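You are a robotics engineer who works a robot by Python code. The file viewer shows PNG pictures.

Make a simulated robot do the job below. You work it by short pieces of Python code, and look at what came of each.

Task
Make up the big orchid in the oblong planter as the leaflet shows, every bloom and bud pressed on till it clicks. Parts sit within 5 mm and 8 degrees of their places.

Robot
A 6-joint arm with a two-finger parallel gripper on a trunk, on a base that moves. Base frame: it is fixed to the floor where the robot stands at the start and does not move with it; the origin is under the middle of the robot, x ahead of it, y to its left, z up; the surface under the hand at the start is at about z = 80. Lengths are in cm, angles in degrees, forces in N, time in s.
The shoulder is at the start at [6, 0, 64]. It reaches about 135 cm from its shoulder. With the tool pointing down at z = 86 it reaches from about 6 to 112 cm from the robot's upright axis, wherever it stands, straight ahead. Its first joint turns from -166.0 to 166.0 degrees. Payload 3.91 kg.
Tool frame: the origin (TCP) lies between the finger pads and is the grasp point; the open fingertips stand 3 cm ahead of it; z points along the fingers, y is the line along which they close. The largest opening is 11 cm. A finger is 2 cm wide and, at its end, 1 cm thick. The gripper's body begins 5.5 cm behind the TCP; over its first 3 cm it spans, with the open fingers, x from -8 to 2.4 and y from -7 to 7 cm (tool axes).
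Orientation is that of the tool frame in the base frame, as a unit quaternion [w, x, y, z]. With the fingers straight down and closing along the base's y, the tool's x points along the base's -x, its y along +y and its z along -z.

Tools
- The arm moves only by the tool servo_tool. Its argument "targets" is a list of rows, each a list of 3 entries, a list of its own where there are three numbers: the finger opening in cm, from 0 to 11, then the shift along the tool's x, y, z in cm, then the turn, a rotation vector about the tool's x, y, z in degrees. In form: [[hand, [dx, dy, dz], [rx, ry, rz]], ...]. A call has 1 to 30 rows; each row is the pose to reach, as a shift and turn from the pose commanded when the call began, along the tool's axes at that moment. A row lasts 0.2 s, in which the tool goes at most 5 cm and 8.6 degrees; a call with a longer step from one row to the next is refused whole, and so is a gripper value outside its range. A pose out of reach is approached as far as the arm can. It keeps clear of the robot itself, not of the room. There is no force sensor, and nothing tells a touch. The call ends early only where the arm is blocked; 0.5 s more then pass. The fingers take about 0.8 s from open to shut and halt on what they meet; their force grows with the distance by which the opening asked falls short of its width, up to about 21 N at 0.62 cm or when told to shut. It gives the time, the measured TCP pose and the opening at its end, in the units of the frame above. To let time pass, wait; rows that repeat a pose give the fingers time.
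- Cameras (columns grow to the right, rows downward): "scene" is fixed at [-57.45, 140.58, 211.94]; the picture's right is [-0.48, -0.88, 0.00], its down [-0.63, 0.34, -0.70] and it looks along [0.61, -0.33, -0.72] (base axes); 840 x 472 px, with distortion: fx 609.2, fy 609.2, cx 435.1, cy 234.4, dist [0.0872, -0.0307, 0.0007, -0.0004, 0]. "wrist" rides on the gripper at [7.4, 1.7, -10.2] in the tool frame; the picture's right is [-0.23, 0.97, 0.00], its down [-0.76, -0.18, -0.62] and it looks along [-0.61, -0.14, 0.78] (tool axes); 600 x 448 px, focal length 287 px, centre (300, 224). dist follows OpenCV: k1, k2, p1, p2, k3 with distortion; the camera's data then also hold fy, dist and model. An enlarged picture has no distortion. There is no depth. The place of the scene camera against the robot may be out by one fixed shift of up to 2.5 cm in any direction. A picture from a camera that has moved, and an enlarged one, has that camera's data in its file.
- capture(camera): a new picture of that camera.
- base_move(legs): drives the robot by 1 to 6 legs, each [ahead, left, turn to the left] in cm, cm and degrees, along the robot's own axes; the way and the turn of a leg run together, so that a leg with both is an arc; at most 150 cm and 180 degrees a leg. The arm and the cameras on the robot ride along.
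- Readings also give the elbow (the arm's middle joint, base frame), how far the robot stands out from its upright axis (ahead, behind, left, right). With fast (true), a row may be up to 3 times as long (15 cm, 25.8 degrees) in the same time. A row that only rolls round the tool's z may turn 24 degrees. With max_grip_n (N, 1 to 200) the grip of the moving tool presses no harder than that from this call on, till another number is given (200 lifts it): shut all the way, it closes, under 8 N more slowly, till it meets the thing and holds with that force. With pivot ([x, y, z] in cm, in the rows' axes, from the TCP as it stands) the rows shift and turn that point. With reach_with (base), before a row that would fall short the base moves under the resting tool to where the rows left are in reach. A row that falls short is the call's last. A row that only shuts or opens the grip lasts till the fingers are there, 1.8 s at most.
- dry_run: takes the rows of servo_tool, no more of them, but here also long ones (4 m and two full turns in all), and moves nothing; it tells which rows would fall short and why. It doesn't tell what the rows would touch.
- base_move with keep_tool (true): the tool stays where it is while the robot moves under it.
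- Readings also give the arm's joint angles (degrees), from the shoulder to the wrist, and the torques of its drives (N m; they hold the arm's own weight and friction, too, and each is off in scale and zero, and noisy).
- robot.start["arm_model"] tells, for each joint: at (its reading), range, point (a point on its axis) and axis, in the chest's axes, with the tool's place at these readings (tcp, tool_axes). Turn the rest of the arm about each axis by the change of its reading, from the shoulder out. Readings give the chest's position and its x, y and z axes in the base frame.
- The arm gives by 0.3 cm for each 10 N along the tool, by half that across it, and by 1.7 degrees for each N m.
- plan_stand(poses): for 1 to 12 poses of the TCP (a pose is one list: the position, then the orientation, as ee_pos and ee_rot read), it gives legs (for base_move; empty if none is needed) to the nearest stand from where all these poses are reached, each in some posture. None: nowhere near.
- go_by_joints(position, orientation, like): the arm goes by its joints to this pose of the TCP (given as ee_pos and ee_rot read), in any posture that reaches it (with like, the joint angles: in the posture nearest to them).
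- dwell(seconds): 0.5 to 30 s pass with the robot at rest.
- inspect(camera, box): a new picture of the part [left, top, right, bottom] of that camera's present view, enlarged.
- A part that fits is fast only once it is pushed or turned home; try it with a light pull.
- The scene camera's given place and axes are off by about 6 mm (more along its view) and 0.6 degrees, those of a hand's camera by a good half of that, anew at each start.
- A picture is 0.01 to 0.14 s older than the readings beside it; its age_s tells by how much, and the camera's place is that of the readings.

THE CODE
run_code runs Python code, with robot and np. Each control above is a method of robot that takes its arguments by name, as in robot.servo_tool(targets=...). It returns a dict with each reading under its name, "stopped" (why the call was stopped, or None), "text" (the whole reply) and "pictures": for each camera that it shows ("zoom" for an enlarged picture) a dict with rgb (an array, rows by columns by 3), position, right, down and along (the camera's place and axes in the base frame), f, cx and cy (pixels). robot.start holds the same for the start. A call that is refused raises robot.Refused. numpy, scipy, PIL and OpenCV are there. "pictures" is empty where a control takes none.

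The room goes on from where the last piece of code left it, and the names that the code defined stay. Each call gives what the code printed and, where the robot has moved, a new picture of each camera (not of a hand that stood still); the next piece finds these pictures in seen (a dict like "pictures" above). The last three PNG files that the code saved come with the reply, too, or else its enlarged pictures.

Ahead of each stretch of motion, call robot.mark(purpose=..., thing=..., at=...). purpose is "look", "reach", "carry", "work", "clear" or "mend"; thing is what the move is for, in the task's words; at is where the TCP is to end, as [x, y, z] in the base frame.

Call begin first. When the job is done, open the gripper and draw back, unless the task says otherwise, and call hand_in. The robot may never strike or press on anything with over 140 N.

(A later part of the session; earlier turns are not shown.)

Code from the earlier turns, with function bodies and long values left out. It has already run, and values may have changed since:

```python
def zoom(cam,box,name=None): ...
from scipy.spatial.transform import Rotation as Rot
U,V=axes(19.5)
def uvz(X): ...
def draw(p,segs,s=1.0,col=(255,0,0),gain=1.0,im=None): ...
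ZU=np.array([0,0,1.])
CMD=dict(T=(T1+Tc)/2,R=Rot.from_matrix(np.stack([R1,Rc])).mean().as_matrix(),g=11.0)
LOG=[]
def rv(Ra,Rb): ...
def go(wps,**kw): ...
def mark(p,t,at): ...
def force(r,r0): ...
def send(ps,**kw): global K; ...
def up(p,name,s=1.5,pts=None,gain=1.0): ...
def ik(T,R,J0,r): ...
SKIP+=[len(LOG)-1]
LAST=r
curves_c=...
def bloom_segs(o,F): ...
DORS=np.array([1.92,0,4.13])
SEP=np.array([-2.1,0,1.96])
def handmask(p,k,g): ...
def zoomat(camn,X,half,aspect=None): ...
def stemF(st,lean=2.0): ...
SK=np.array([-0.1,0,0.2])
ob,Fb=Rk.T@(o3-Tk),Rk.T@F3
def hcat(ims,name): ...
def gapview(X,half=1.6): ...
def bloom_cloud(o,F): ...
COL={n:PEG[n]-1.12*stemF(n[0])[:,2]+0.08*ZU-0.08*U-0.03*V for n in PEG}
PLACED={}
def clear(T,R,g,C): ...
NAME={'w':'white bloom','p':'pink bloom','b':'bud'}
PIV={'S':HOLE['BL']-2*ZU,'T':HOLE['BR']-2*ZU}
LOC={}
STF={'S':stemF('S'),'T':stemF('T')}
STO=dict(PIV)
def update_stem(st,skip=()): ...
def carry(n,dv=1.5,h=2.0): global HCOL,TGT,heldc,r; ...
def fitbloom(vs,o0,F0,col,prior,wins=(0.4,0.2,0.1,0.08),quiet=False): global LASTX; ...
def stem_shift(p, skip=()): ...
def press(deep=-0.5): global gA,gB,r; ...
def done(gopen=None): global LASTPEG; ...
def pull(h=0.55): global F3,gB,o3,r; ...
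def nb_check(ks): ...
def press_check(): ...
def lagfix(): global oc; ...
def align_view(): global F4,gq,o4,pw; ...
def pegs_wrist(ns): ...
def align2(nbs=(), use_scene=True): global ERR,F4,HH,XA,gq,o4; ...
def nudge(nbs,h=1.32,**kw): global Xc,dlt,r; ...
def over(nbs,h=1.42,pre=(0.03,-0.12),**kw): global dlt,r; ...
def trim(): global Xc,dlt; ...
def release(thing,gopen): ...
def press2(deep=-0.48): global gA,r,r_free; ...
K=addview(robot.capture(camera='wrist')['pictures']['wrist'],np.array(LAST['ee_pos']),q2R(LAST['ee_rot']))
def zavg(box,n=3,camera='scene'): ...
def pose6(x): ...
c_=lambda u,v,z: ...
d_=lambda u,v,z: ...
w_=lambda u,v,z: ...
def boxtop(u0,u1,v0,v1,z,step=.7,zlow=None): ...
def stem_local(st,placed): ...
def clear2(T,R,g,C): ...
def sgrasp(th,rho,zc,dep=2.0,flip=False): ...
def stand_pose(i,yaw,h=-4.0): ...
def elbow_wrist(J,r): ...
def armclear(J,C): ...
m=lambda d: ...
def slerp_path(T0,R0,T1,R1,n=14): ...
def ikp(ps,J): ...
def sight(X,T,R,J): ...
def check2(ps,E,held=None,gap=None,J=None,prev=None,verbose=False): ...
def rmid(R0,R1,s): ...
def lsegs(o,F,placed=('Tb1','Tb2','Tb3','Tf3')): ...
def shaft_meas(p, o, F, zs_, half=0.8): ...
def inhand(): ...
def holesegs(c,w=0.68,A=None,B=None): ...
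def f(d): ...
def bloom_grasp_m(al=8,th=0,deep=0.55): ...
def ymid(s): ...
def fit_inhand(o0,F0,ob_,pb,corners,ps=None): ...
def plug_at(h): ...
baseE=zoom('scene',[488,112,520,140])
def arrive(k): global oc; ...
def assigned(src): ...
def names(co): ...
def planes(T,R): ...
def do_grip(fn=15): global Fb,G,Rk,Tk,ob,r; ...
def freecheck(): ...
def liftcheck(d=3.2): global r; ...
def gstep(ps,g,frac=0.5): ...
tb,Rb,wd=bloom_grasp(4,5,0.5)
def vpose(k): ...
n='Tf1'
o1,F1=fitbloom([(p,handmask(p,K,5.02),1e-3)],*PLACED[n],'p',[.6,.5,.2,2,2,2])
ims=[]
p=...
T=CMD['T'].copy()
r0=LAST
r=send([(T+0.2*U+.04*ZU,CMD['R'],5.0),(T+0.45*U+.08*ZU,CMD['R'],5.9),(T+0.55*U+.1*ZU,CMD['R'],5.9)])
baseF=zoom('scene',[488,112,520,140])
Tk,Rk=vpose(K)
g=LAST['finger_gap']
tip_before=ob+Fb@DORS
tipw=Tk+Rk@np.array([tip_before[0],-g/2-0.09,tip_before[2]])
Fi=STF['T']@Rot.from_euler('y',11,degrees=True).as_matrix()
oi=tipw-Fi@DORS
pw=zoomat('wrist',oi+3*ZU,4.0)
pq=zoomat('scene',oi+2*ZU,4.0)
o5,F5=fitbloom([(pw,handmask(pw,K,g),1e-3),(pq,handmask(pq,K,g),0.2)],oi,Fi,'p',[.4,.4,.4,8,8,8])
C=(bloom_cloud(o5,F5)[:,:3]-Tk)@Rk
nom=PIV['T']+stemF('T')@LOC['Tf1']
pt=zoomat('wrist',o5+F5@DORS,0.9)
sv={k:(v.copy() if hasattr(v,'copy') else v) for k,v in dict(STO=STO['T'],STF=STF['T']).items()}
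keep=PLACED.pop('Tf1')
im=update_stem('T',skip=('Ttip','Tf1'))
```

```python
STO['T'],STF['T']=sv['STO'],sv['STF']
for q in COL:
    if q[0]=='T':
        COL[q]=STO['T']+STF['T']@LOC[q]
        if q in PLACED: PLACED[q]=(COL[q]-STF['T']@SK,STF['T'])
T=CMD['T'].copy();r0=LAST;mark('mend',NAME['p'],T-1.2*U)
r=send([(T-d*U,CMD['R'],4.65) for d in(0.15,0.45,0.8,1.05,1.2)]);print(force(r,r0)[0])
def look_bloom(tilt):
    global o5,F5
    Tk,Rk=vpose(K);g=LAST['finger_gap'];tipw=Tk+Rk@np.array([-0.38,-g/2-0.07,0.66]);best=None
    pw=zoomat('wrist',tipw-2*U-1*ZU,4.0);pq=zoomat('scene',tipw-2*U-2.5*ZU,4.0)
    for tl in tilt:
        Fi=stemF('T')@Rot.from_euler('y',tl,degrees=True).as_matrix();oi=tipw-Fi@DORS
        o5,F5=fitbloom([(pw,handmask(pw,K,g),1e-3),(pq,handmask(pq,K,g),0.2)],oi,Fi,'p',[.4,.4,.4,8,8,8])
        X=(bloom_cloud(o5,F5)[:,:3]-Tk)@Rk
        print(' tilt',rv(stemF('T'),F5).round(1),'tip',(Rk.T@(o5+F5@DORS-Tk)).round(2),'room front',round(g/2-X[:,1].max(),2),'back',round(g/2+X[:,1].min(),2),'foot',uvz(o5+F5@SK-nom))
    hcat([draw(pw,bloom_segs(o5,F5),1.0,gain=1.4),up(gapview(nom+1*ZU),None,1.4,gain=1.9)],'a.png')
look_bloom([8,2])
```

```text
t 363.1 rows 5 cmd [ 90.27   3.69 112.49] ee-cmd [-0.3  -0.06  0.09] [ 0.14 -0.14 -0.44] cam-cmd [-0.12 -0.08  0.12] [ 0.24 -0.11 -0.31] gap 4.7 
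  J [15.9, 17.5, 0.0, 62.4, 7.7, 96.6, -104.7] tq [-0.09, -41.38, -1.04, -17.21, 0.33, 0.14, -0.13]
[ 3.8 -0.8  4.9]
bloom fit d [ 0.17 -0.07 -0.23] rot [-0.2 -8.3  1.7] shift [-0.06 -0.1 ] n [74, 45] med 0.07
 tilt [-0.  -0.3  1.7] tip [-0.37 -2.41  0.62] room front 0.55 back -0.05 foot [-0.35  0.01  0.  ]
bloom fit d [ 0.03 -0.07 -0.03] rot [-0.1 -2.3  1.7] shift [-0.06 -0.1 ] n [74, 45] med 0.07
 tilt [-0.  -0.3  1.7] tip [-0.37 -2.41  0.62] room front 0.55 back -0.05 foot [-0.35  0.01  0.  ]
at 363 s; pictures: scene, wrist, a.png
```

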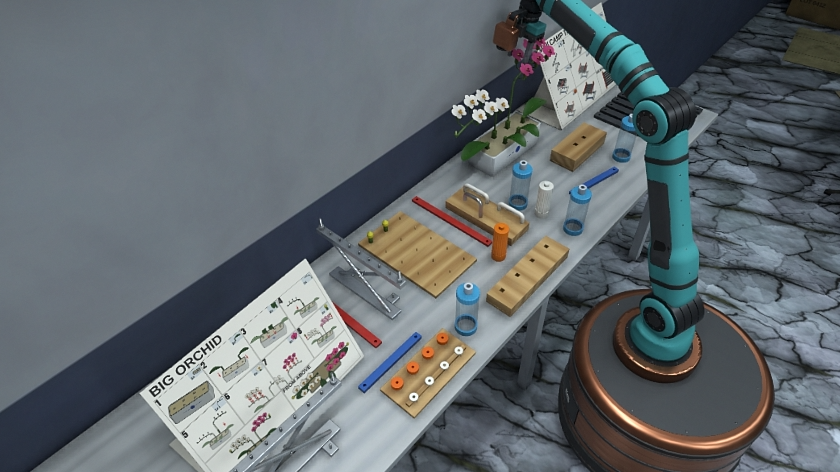

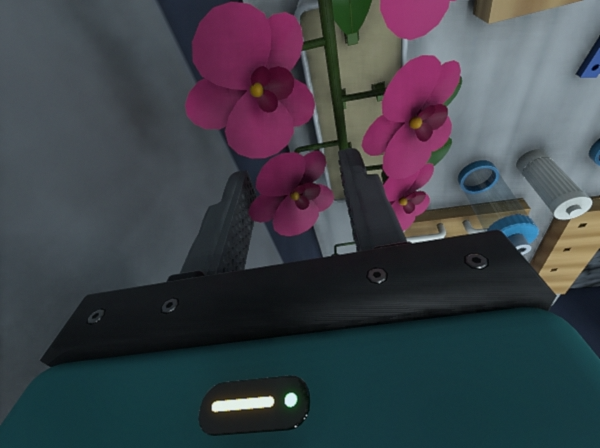

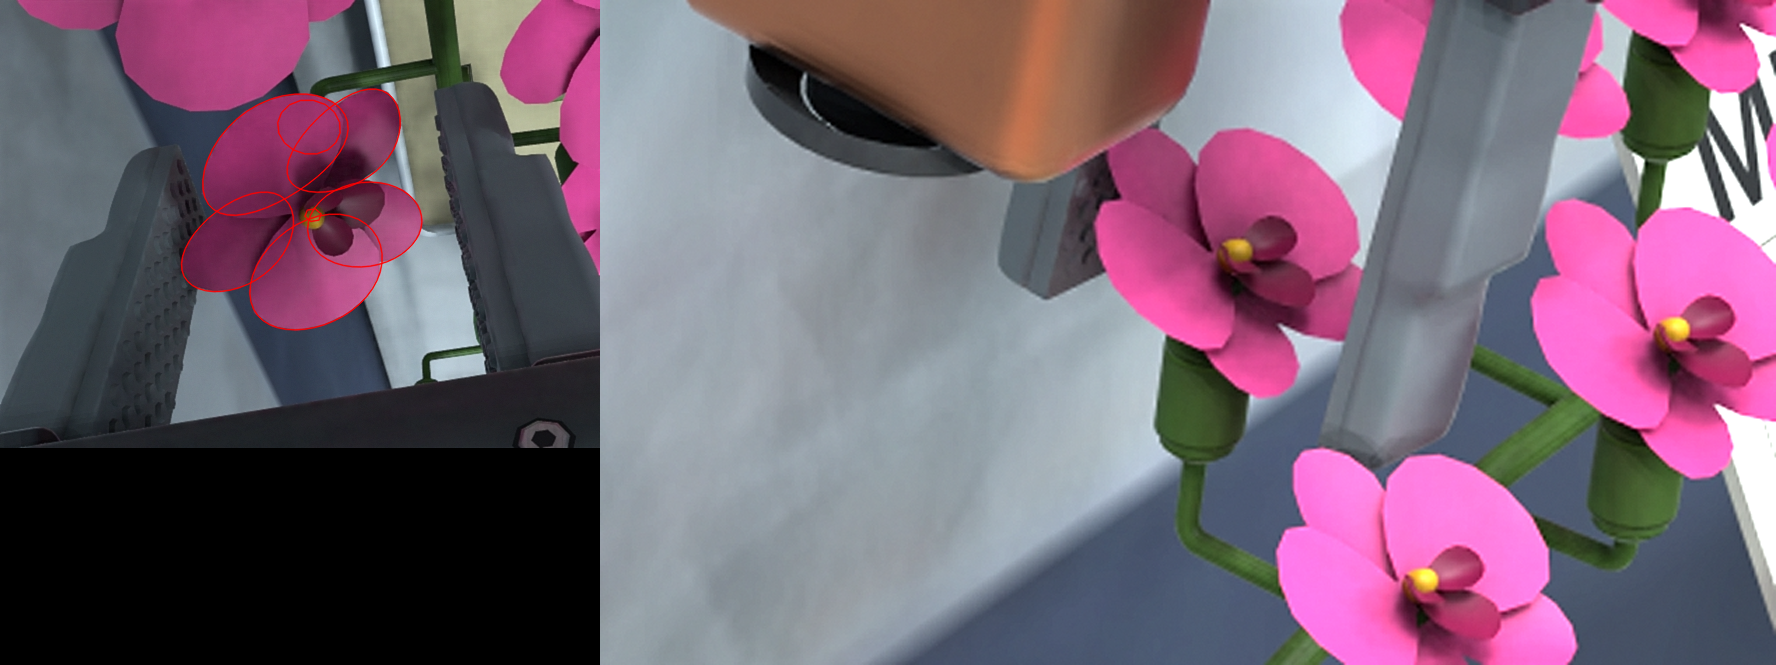

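```python
T=CMD['T'].copy();mark('mend',NAME['p'],T-0.5*ZU)
r=send([(T+0.3*U+0.05*ZU,CMD['R'],4.65),(T+0.55*U+0.1*ZU,CMD['R'],0),(T+0.55*U+0.1*ZU,CMD['R'],0)],max_grip_n=5,quiet=True);r_free=LAST;print(r['finger_gap'],force(r,r0)[0])
Tp=CMD['T'].copy()
r=go([dict(T=Tp-0.8*ZU,v=0.3)],acc=1.0);print(force(r,r_free)[0])
look_bloom([0])
```

```text
4.14 [ 4.7 -1.1  1.6]
t 365.1 rows 3 cmd [ 90.82   3.69 111.79] ee-cmd [-0.41 -0.18  0.64] [ 0.55  0.02 -0.14] cam-cmd [-0.33 -0.25  0.62] [ 0.34  0.03 -0.15] gap 4.14 
  J [15.8, 18.0, 0.0, 61.9, 7.5, 96.5, -104.7] tq [-1.15, -31.62, -0.52, -9.38, 0.21, 0.67, -0.14]
[ 0.2 -1.5 17.5]
bloom fit d [ 0.02 -0.04  0.03] rot [ 0.7 -0.6  1.5] shift [ 0.05 -0.21] n [66, 34] med 0.23
 tilt [ 0.7 -0.6  1.5] tip [-0.38 -2.15  0.61] room front 0.01 back -0.07 foot [-0.21 -0.08 -0.19]
at 366 s; pictures: scene, wrist, a.png
```

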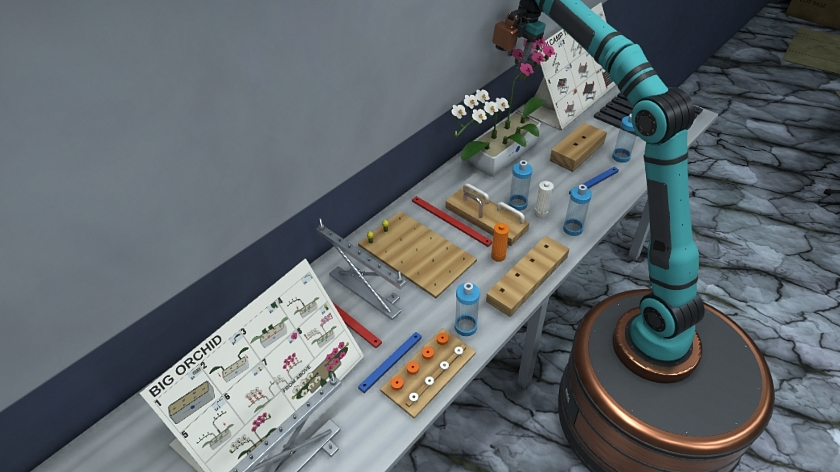

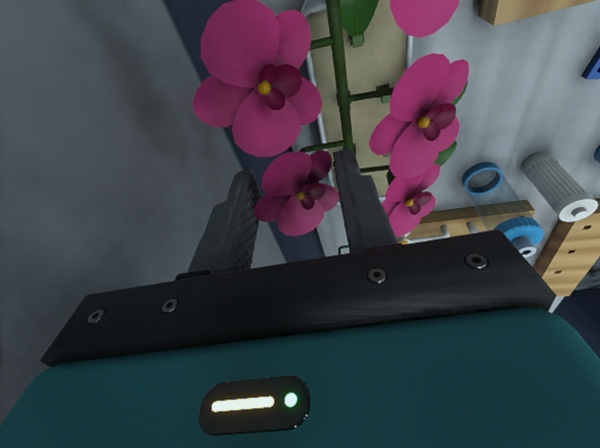

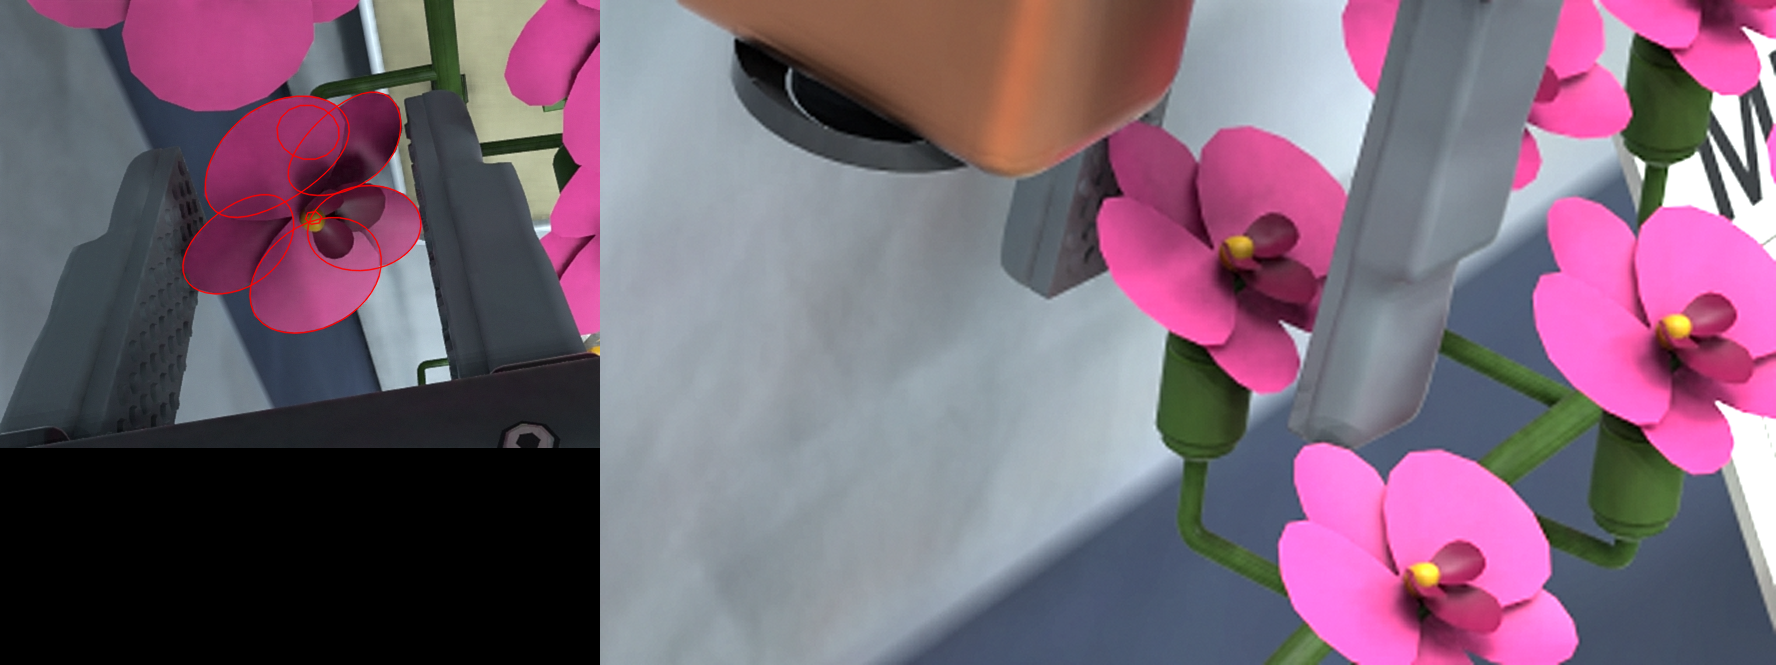

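```python
look_bloom([0])
print(LAST['finger_gap'], force(LAST,r_free)[0], uvz(vpose(K)[0]))
pa=zoom('scene',[420,10,600,150])
pw=robot.capture(camera='wrist')['pictures']['wrist']
from PIL import Image
Image.fromarray(pa['rgb']).save('b.png');Image.fromarray(pw['rgb']).resize((1200,896),Image.LANCZOS).save('c.png')
print(DORS,SK,wd)
```

```text
bloom fit d [ 0.01 -0.04  0.04] rot [ 0.7 -0.3  1.4] shift [ 0.02 -0.21] n [66, 35] med 0.11
 tilt [ 0.7 -0.3  1.4] tip [-0.38 -2.15  0.61] room front 0.0 back -0.07 foot [-0.22 -0.08 -0.18]
4.14 [ 0.2 -1.5 17.5] [ 90.45   3.47 112.42]
[1.92 0.   4.13] [-0.1  0.   0.2] 4.1615790300692455
at 369 s; pictures: a.png, b.png, c.png
```

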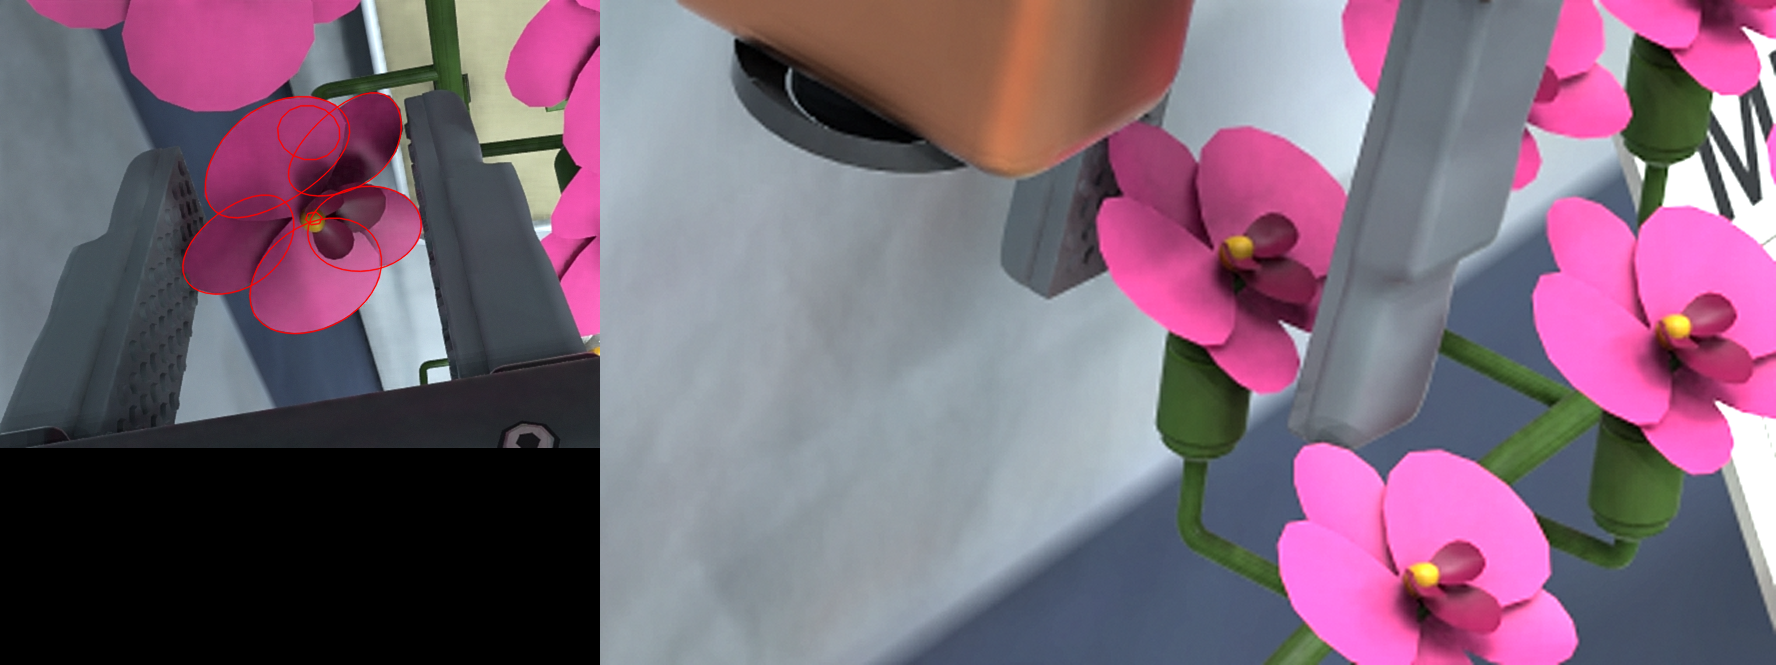

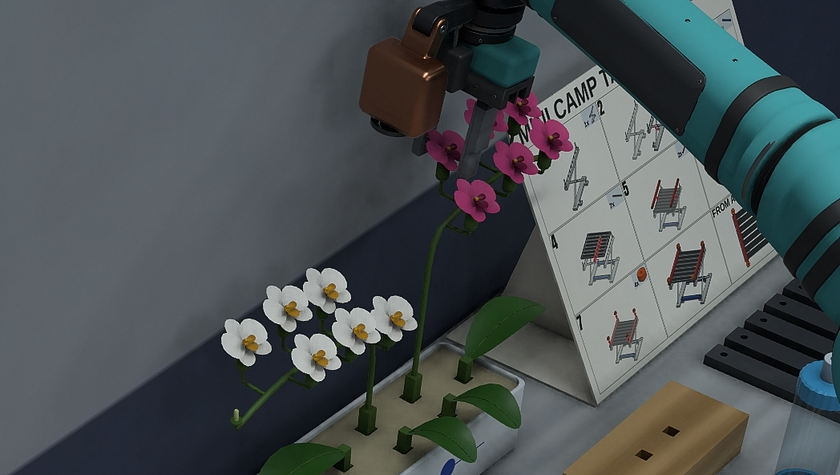

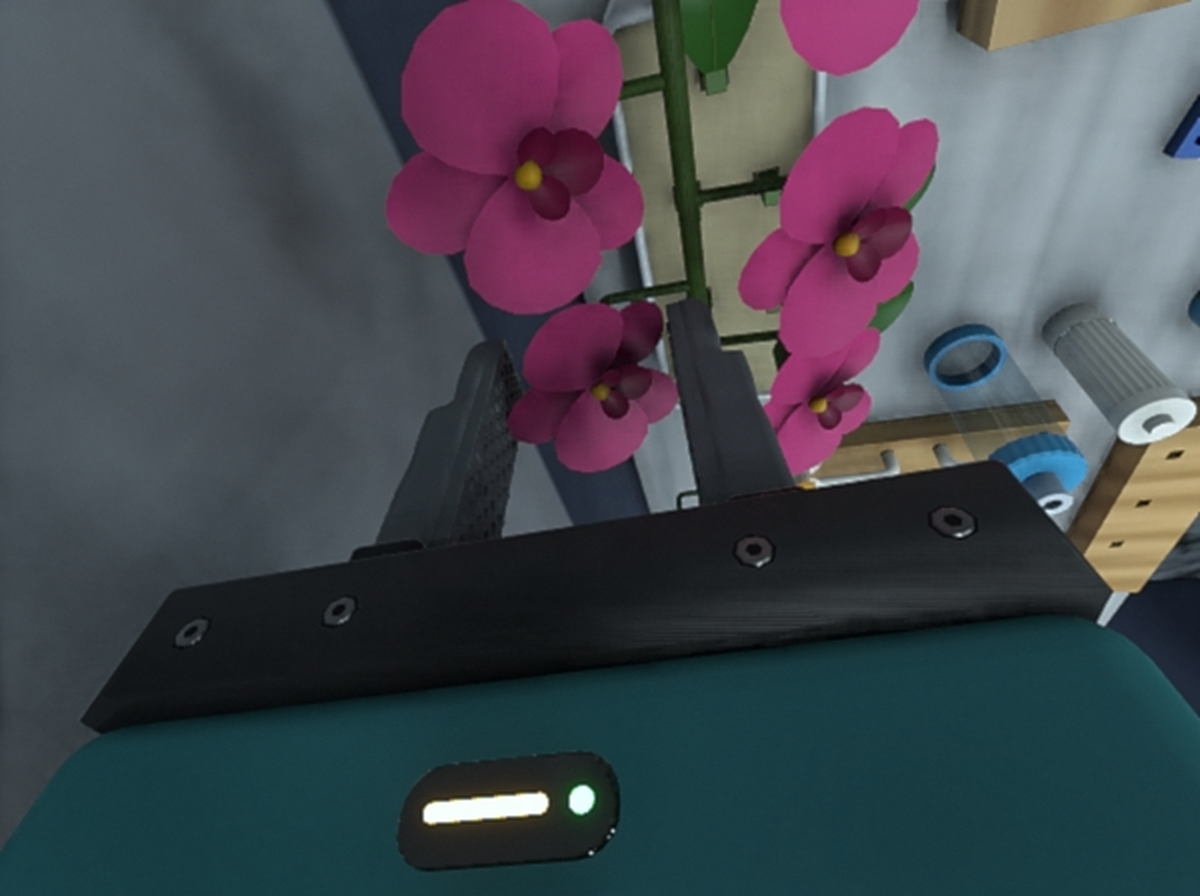

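```python
mark('mend','pink bloom',Tp-1.15*ZU)
r=go([dict(T=Tp-1.15*ZU,v=0.4)],acc=1.0,quiet=True);SKIP.append(len(LOG)-1)
print(r['stopped'],LAST['finger_gap'],force(r,r_free)[0],uvz(vpose(K)[0]-CMD['T']))
look_bloom([0])
```

```text
None 4.16 [ 3.3 -3.6 26.3] [-0.27 -0.32  0.94]
bloom fit d [ 0.01 -0.04  0.04] rot [ 0.7 -0.2  1.4] shift [ 0.05 -0.14] n [65, 33] med 0.14
 tilt [ 0.7 -0.2  1.4] tip [-0.38 -2.16  0.61] room front 0.0 back -0.08 foot [-0.11 -0.18 -0.19]
at 371 s; pictures: scene, wrist, a.png
```

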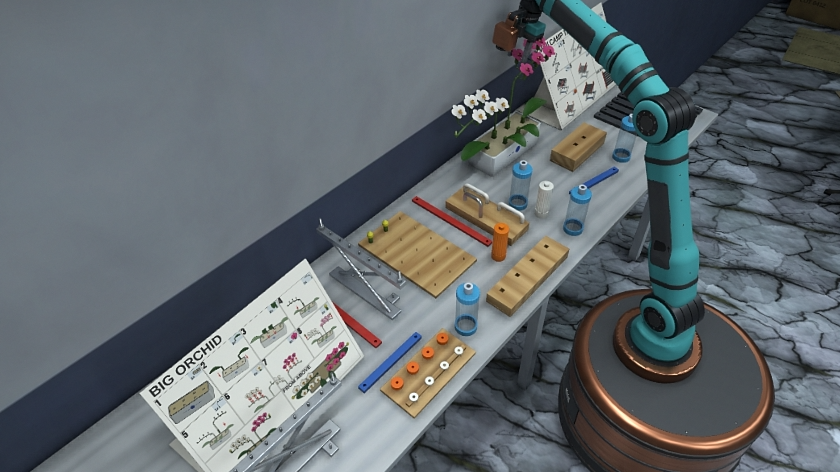

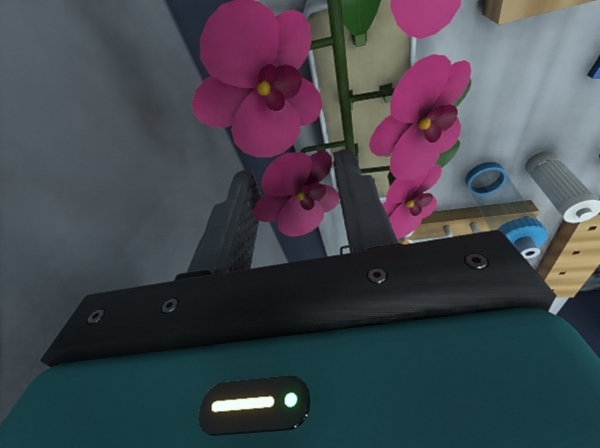

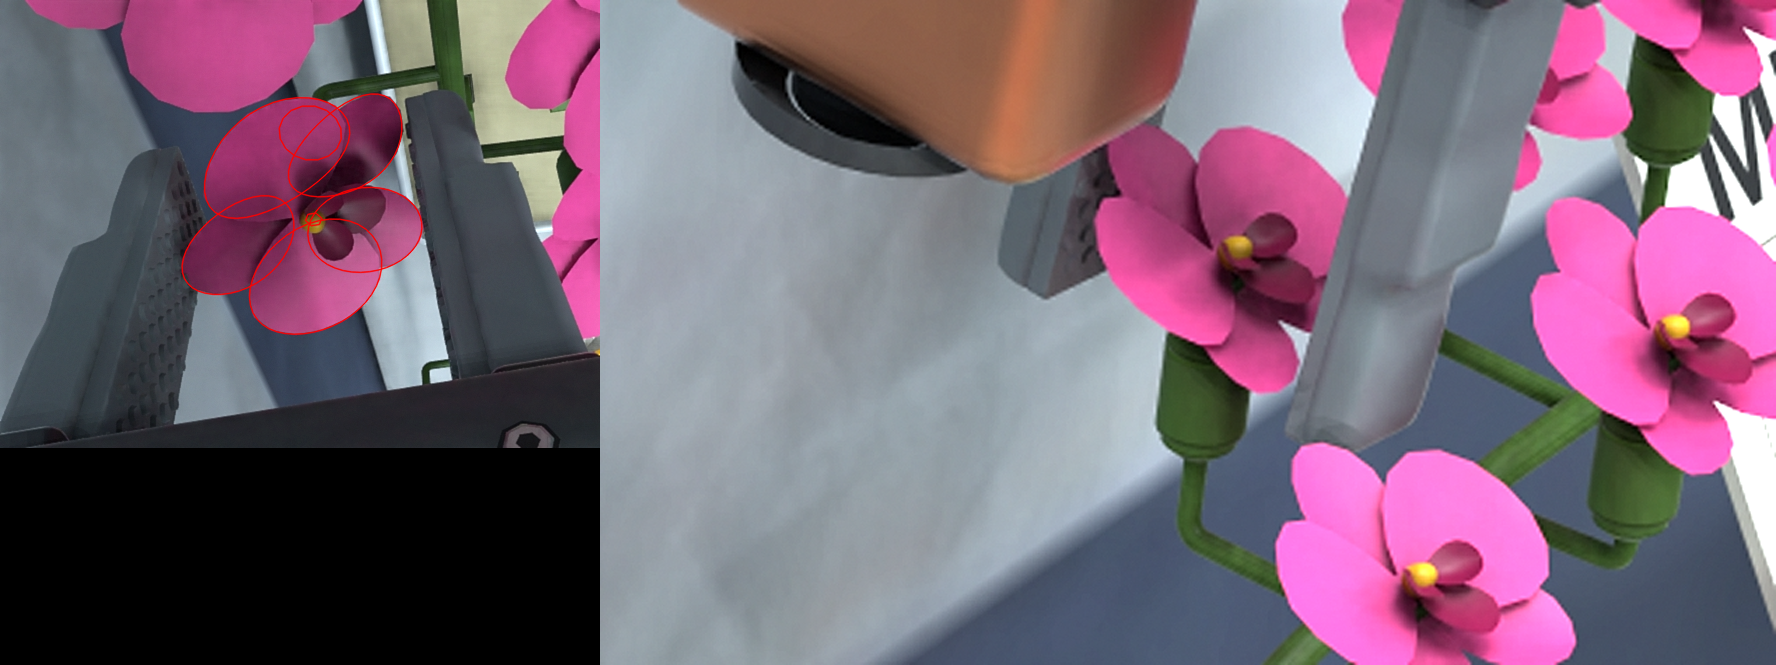

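```python
print(len(LOG), type(LOG[-1]), [type(x) for x in LOG[-1]])
e=LOG[-1]
print(e[0].keys(), [k for k in e[1].keys()] if isinstance(e[1],dict) else None)
for i in range(len(LOG)-32,len(LOG)):
    c,rr=LOG[i][0],LOG[i][1]
    try:
        print(i,uvz(c['T']).round(2),'g',round(float(c['g']),2),'gap',rr['finger_gap'],'F',force(rr,r_free)[0], 't',rr.get('time'))
    except Exception as ex: print(i,ex)
print([ (i,LOG[i][1]['finger_gap']) for i in range(len(LOG)) if LOG[i][0]['g']==0 and 3.5<LOG[i][1]['finger_gap']<4.5][::3])
```

```text
122 <class 'tuple'> [<class 'dict'>, <class 'dict'>, <class 'numpy.ndarray'>, <class 'numpy.ndarray'>]
dict_keys(['T', 'R', 'g']) ['stopped', 'text', 't', 'ee_pos', 'ee_rot', 'finger_gap', 'joint angles', 'joint torques', 'elbow', "joints allow a turn about the tool's z of", 'robot x, y, heading', 'stands out', 'chest position', 'chest axes']
90 [ 70.09  -4.49 111.63] g 5.4 gap 5.36 F [ 0.  -0.7 -3.2] t None
91 [ 70.16  -4.29 108.47] g 0.0 gap 4.13 F [-1.2  2.3 -3. ] t None
92 [ 70.26  -4.29 114.97] g 0.0 gap 4.13 F [-0.2  1.8 -3.5] t None
93 [ 85.42   7.63 116.61] g 0.0 gap 4.13 F [-0.7  1.4 -3.4] t None
94 [ 85.3    7.62 114.31] g 0.0 gap 4.13 F [-3.3  2.4 -4.9] t None
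95 [ 85.3    7.67 111.06] g 0.0 gap 4.13 F [-1.9  0.6  0.6] t None
96 [ 85.3    7.67 111.18] g 6.4 gap 6.42 F [-2.2  0.5 -2.9] t None
97 [82.44 59.83 88.32] g 4.76 gap 4.77 F [-3.3 -1.4 -2.2] t None
98 [82.81 60.22 85.52] g 0.0 gap 4.04 F [-2.7 -1.4 -2.6] t None
99 [ 90.96  -0.22 115.75] g 0.0 gap 4.04 F [-4.1  1.5 -3.7] t None
100 [ 90.77  -1.8  115.13] g 0.0 gap 4.04 F [-0.9  1.6 -2.6] t None
101 [ 90.84  -1.81 114.24] g 0.0 gap 4.04 F [-4.7  2.2 -3.2] t None
102 [ 90.84  -1.78 113.18] g 0.0 gap 4.02 F [-3.2  0.4  5.3] t None
103 [ 90.84  -1.71 114.06] g 0.0 gap 4.02 F [-3.4  1.8 -2.5] t None
104 [ 90.91  -1.74 113.44] g 0.0 gap 4.02 F [-1.3 -0.5  0.4] t None
105 [ 90.91  -1.74 113.44] g 5.2 gap 5.25 F [-1.   1.  -2.5] t None
106 [ 90.71  -2.1  116.61] g 5.2 gap 5.25 F [-2.9  1.6 -2.9] t None
107 [82.49 66.09 88.4 ] g 4.81 gap 4.84 F [-0.8 -0.1 -2.7] t None
108 [82.68 66.35 85.55] g 0.0 gap 4.0 F [-3.3 -1.5 -2.9] t None
109 [ 90.9    5.16 114.87] g 0.0 gap 3.99 F [-3.8  1.2 -3.6] t None
110 [ 90.9    3.37 113.96] g 0.0 gap 3.99 F [-2.1  0.9 -2.7] t None
111 [ 90.8    3.58 113.93] g 0.0 gap 3.98 F [-1.2  1.  -2.7] t None
112 [ 90.84   3.61 113.19] g 0.0 gap 3.98 F [-1.   2.1 -2.3] t None
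113 [ 90.84   3.64 112.13] g 0.0 gap 3.98 F [-3.5 -0.6  8.4] t None
114 [ 90.84   3.72 113.01] g 0.0 gap 3.98 F [-0.7  1.2 -3.1] t None
115 [ 90.92   3.69 112.39] g 0.0 gap 3.98 F [-4.1  1.1  2.5] t None
116 [ 90.92   3.69 112.39] g 5.0 gap 5.02 F [-1.8  0.5  1.6] t None
117 [ 91.47   3.69 112.49] g 5.9 gap 5.93 F [-4.8  1.1 -1.6] t None
118 [ 90.27   3.69 112.49] g 4.65 gap 4.7 F [-0.9  0.2  3.3] t None
119 [ 90.82   3.69 112.59] g 0.0 gap 4.14 F [ 0.  0. -0.] t None
120 [ 90.82   3.69 111.79] g 0.0 gap 4.14 F [ 0.2 -1.5 17.5] t None
121 [ 90.82   3.69 111.44] g 0.0 gap 4.16 F [ 3.3 -3.6 26.3] t None
[(1, 4.21), (4, 4.15), (7, 4.15), (12, 4.15), (17, 4.02), (20, 4.03), (25, 3.97), (28, 3.97), (33, 3.97), (36, 3.97), (41, 4.01), (46, 4.2), (49, 4.17), (52, 4.17), (57, 4.1), (60, 4.1), (65, 4.21), (68, 4.21), (71, 4.21), (76, 3.9), (79, 3.9), (92, 4.13), (95, 4.13), (100, 4.04), (103, 4.02), (109, 3.99), (112, 3.98), (115, 3.98), (121, 4.16)]
at 371 s; pictures: none, as the robot has not moved
```

```python
Tq=Tp+0.45*ZU+0.15*V
mark('work','pink bloom',Tq)
r=go([dict(T=Tq,v=0.9)],acc=1.5,quiet=True);SKIP.append(len(LOG)-1)
print(r['stopped'],LAST['finger_gap'],force(r,r_free)[0],uvz(vpose(K)[0]-CMD['T']))
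look_bloom([0])
b=zoom('scene',[488,112,520,140]);hcat([up(baseE,None,0.9,gain=1.3),up(b,None,0.9,gain=1.3)],'b.png')
print(curves_c.shape)
for c in curves_c:
    m=c.mean(0);u_,s_,vt=np.linalg.svd(c-m);print(m.round(2),(s_*np.sqrt(2/len(c))).round(2),vt[0].round(2),vt[2].round(2))
```

```text
None 4.07 [-4.1  1.2 -3.3] [-0.25 -0.12 -0.17]
bloom fit d [ 0.06 -0.03  0.02] rot [ 0.1 -0.1  1. ] shift [ 0.07 -0.17] n [63, 30] med 0.14
 tilt [ 0.1 -0.1  1. ] tip [-0.38 -2.16  0.64] room front -0.01 back -0.12 foot [-0.1   0.15  0.23]
(5, 40, 3)
[ 0.98 -0.    3.45] [1.15 0.88 0.04] [-0.79  0.   -0.62] [-0.62  0.    0.79]
[-0.05  1.38  3.03] [1.38 1.11 0.07] [-0.86  0.04 -0.51] [-0.51 -0.22  0.83]
[-0.05 -1.38  3.03] [1.38 1.11 0.07] [-0.86 -0.04 -0.51] [-0.51  0.22  0.83]
[-1.12  0.92  2.33] [1.15 0.88 0.06] [ 0.85 -0.46  0.27] [-0.37 -0.13  0.92]
[-1.12 -0.92  2.33] [1.15 0.88 0.06] [0.85 0.46 0.27] [-0.37  0.13  0.92]
at 374 s; pictures: scene, wrist, a.png, b.png
```

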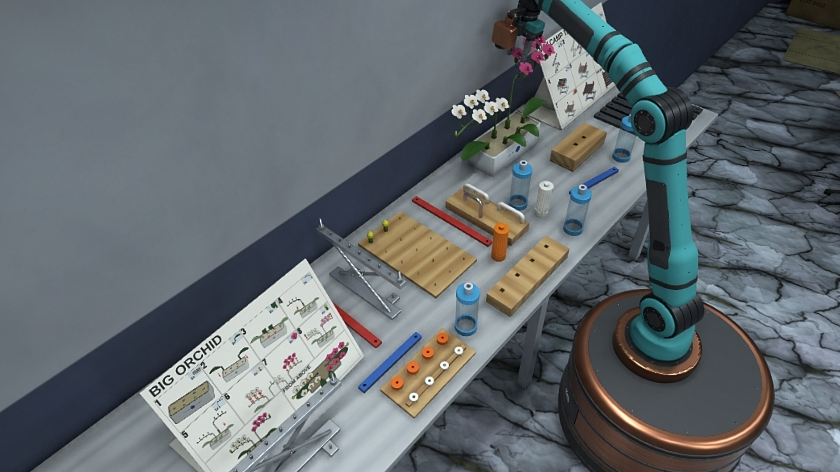

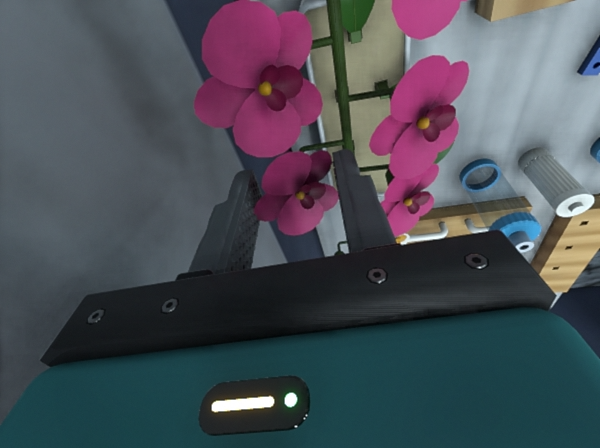

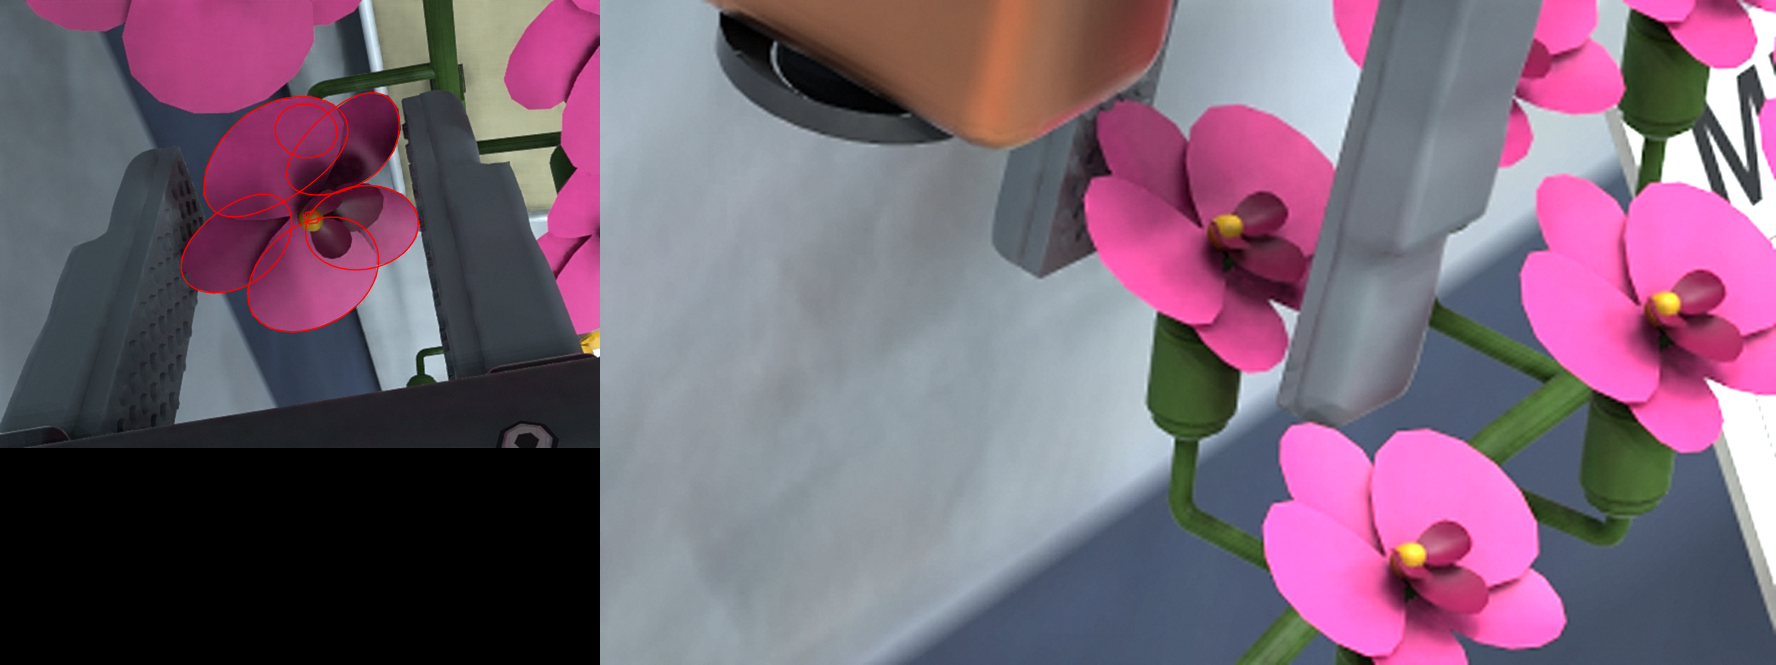

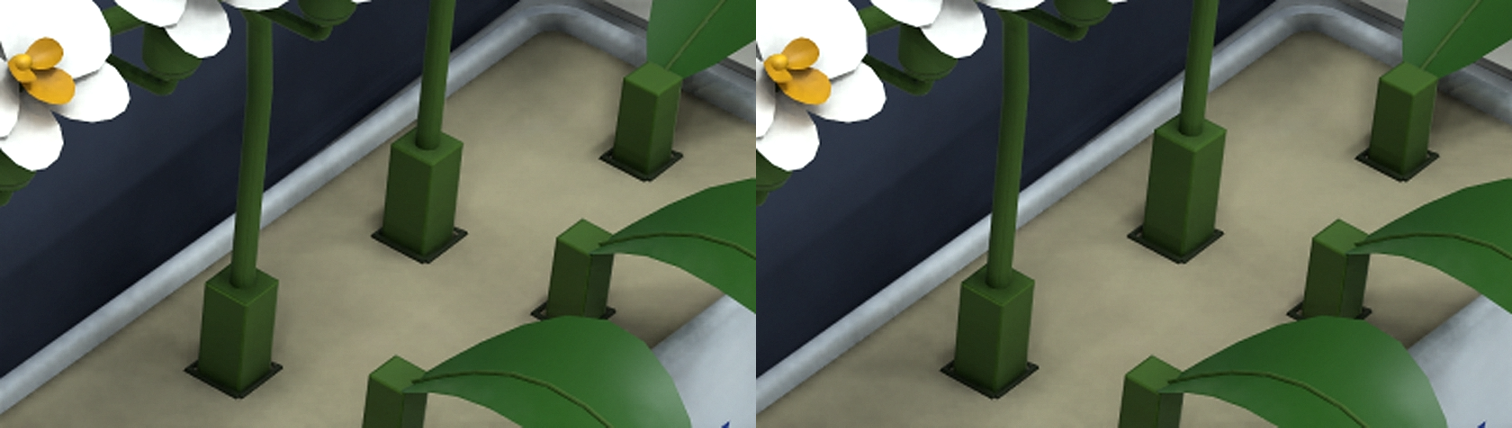

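```python
GO=4.8
tipT=lambda g:np.array([-0.38,-(g/2+0.1),0.63])
R0t=CMD['R'].copy()
piv=CMD['T']+R0t@tipT(4.07)-0.22*ZU+0.22*U
axl=stemF('T')@np.array([0.79,0,0.62]);print(uvz(axl),uvz(piv))
def twist(a,pv=None,g=GO):
    R=Rot.from_rotvec(-np.radians(a)*axl).as_matrix()@R0t
    return ((piv if pv is None else pv)-R@tipT(g),R,g)
Tk,Rk=vpose(K)
shift=(Tk+Rk@tipT(4.07))-(PLACED['Tf1'][0]+PLACED['Tf1'][1]@DORS);print('tip now vs model',uvz(shift))
for a in(0,12,24,32):
    T,R,g=twist(a);Tv=T+(Tk-CMD['T']);Rv=R@R0t.T@Rk
    d=(Tv+Rv@tipT(g))-(PLACED['Tf1'][0]+PLACED['Tf1'][1]@DORS)
    out={}
    for n in('Tb1','Tb2','Tf2','Tb3','Tf3'):
        c=bloom_cloud(PLACED[n][0]+d,PLACED[n][1]);out[n]=min(clear2(Tv,Rv,g,c).values())
    X=(bloom_cloud(PLACED['Tf1'][0]+d,PLACED['Tf1'][1])[:,:3]-Tv)@Rv;m=np.abs(X[:,0])<1.05
    J,e=ik(T,R,LAST['joint angles'],LAST)
    print(a,uvz(T),out,'own front',round(g/2-X[m,1].max(),2),planes(Tv,Rv),J.round(0),e)
```

```text
[ 0.79 -0.03  0.62] [ 93.22   4.27 112.41]
tip now vs model [-0.04  0.14  0.19]
0 [ 90.68   3.84 112.79] {'Tb1': 0.66, 'Tb2': 0.04, 'Tf2': 2.21, 'Tb3': 4.63, 'Tf3': 7.45} own front 0.71 {'wall': np.float64(2.7), 'table': np.float64(37.3)} [  15.   19.    0.   61.    7.   97. -104.] 6.987752338930888e-14
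12 [ 90.65   4.24 112.84] {'Tb1': 0.63, 'Tb2': 0.42, 'Tf2': 2.22, 'Tb3': 5.36, 'Tf3': 7.39} own front 0.65 {'wall': np.float64(2.4), 'table': np.float64(35.8)} [ 12.  17.   0.  62.  -3.  95. -95.] 4.404195154043324e-14
24 [ 90.67   4.64 112.82] {'Tb1': 0.51, 'Tb2': 0.91, 'Tf2': 2.17, 'Tb3': 5.82, 'Tf3': 7.09} own front 0.49 {'wall': np.float64(1.9), 'table': np.float64(33.6)} [  9.  17.   0.  63. -13.  94. -87.] 2.5926118045031983e-12
32 [ 90.72   4.9  112.78] {'Tb1': 0.35, 'Tb2': 1.22, 'Tf2': 2.08, 'Tb3': 5.99, 'Tf3': 6.8} own front 0.41 {'wall': np.float64(0.8), 'table': np.float64(32.1)} [  7.  17.   0.  64. -20.  94. -81.] 2.7397482231335715e-10
at 374 s; pictures: none, as the robot has not moved
```

```python
GO=4.65
T,R,g=twist(0,g=GO)
mark('clear','pink bloom',T)
r=send([(T,R,0),(T,R,GO),(T,R,GO)],quiet=True);SKIP.append(len(LOG)-1)
print(r['stopped'],LAST['finger_gap'],force(r,r_free)[0],uvz(vpose(K)[0]-CMD['T']))
look_bloom([0])
b=zoom('scene',[488,112,520,140]);hcat([up(baseE,None,0.9,gain=1.3),up(b,None,0.9,gain=1.3)],'b.png')
```

```text
None 4.66 [-1.5  0.6 -3.2] [-0.27 -0.15 -0.22]
bloom fit d [ 0.04 -0.09  0.05] rot [0.2 0.1 2. ] shift [ 0.03 -0.2 ] n [73, 43] med 0.09
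 tilt [0.2 0.1 2. ] tip [-0.35 -2.44  0.62] room front 0.54 back -0.11 foot [ 0.08  0.05 -0.01]
at 375 s; pictures: scene, wrist, a.png, b.png
```

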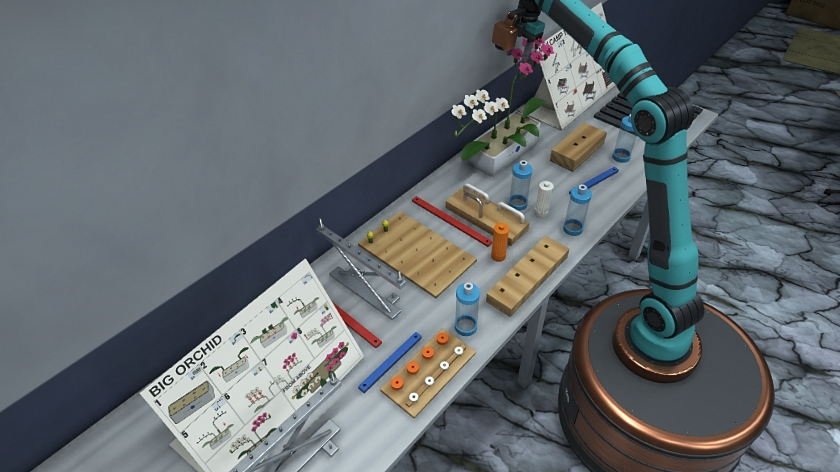

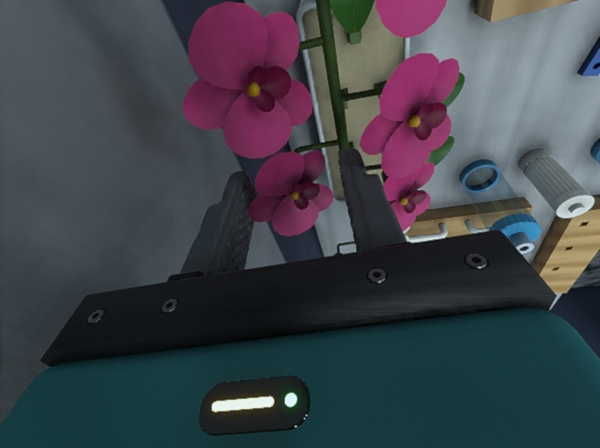

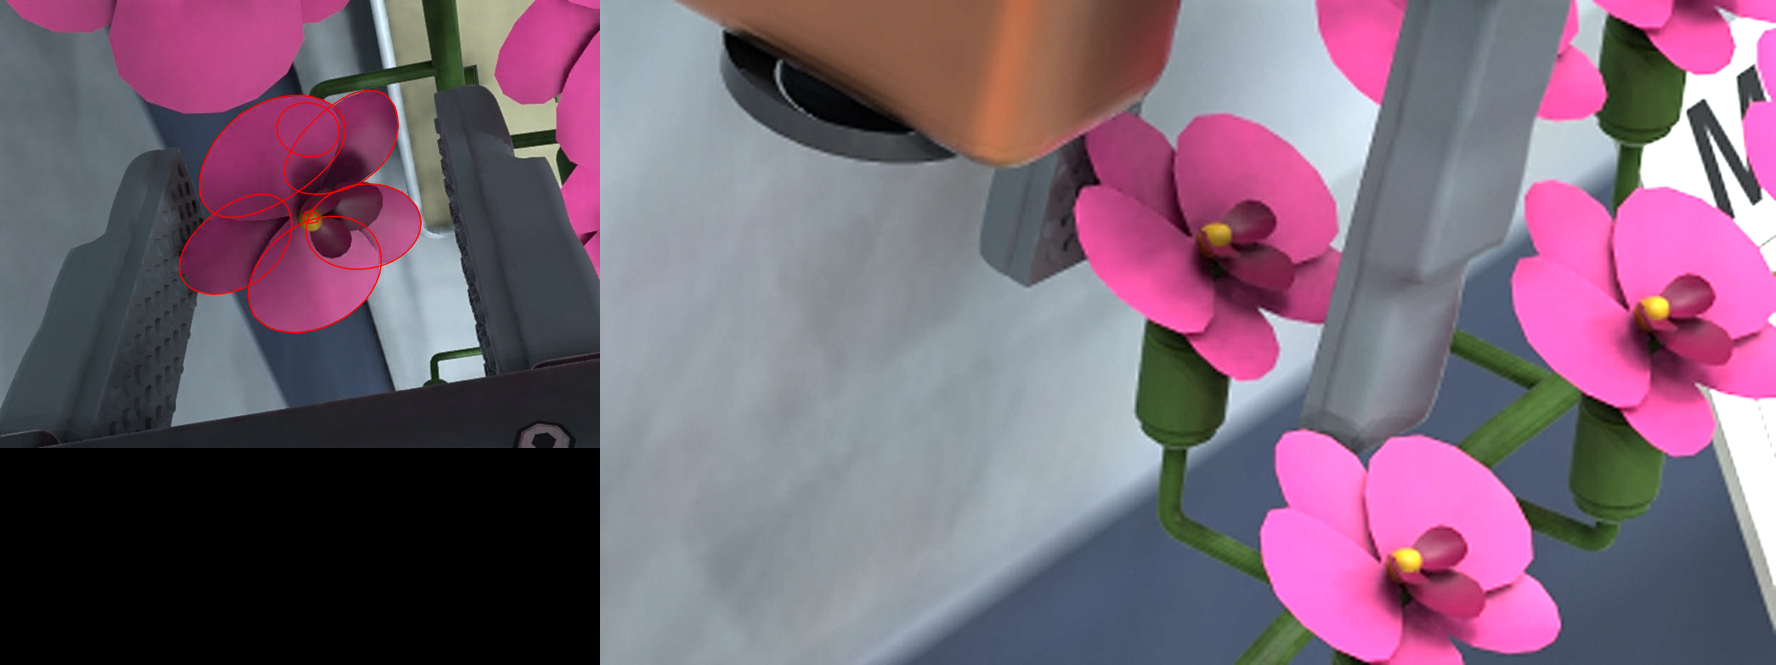

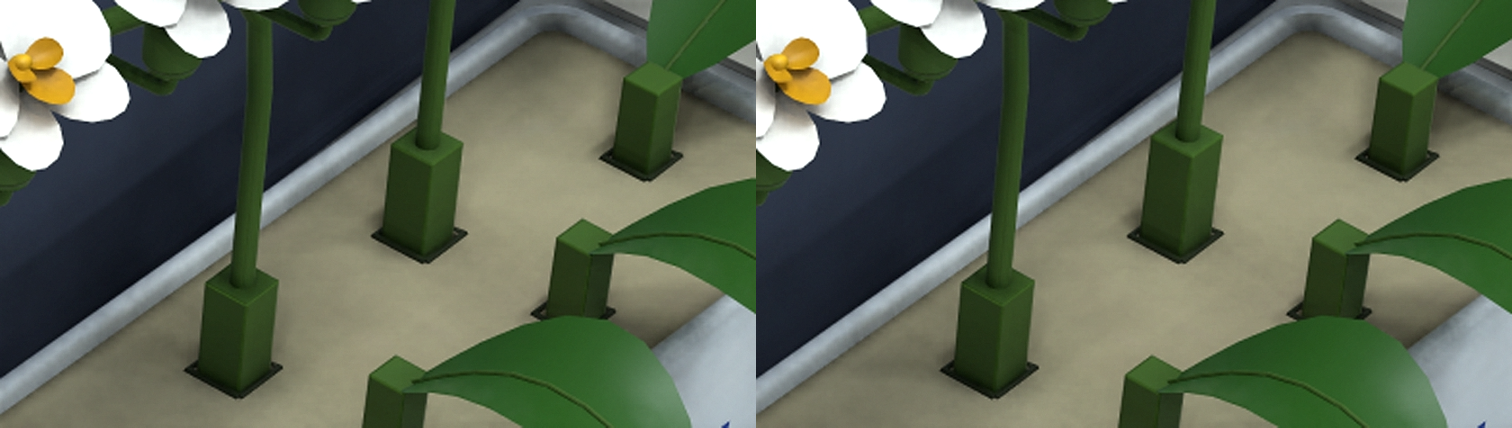

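```python
ps=[twist(a,g=GO) for a in(2,5,8,11,14)]
mark('mend','pink bloom',ps[-1][0])
r=send(ps,quiet=True);SKIP.append(len(LOG)-1)
print(r['stopped'],LAST['finger_gap'],force(r,r_free)[0],uvz(vpose(K)[0]-CMD['T']))
look_bloom([0])
b=zoom('scene',[488,112,520,140]);hcat([up(baseE,None,0.9,gain=1.3),up(b,None,0.9,gain=1.3)],'b.png')
```

```text
None 4.66 [-0.   1.4 -2.9] [-0.28 -0.07 -0.1 ]
bloom fit d [ 0.01 -0.01  0.05] rot [-0.5  0.5 -0.6] shift [-0.06 -0.08] n [72, 40] med 0.23
 tilt [-0.5  0.5 -0.6] tip [-0.35 -2.42  0.63] room front 0.41 back -0.09 foot [0.02 0.18 0.12]
at 376 s; pictures: scene, wrist, a.png, b.png
```

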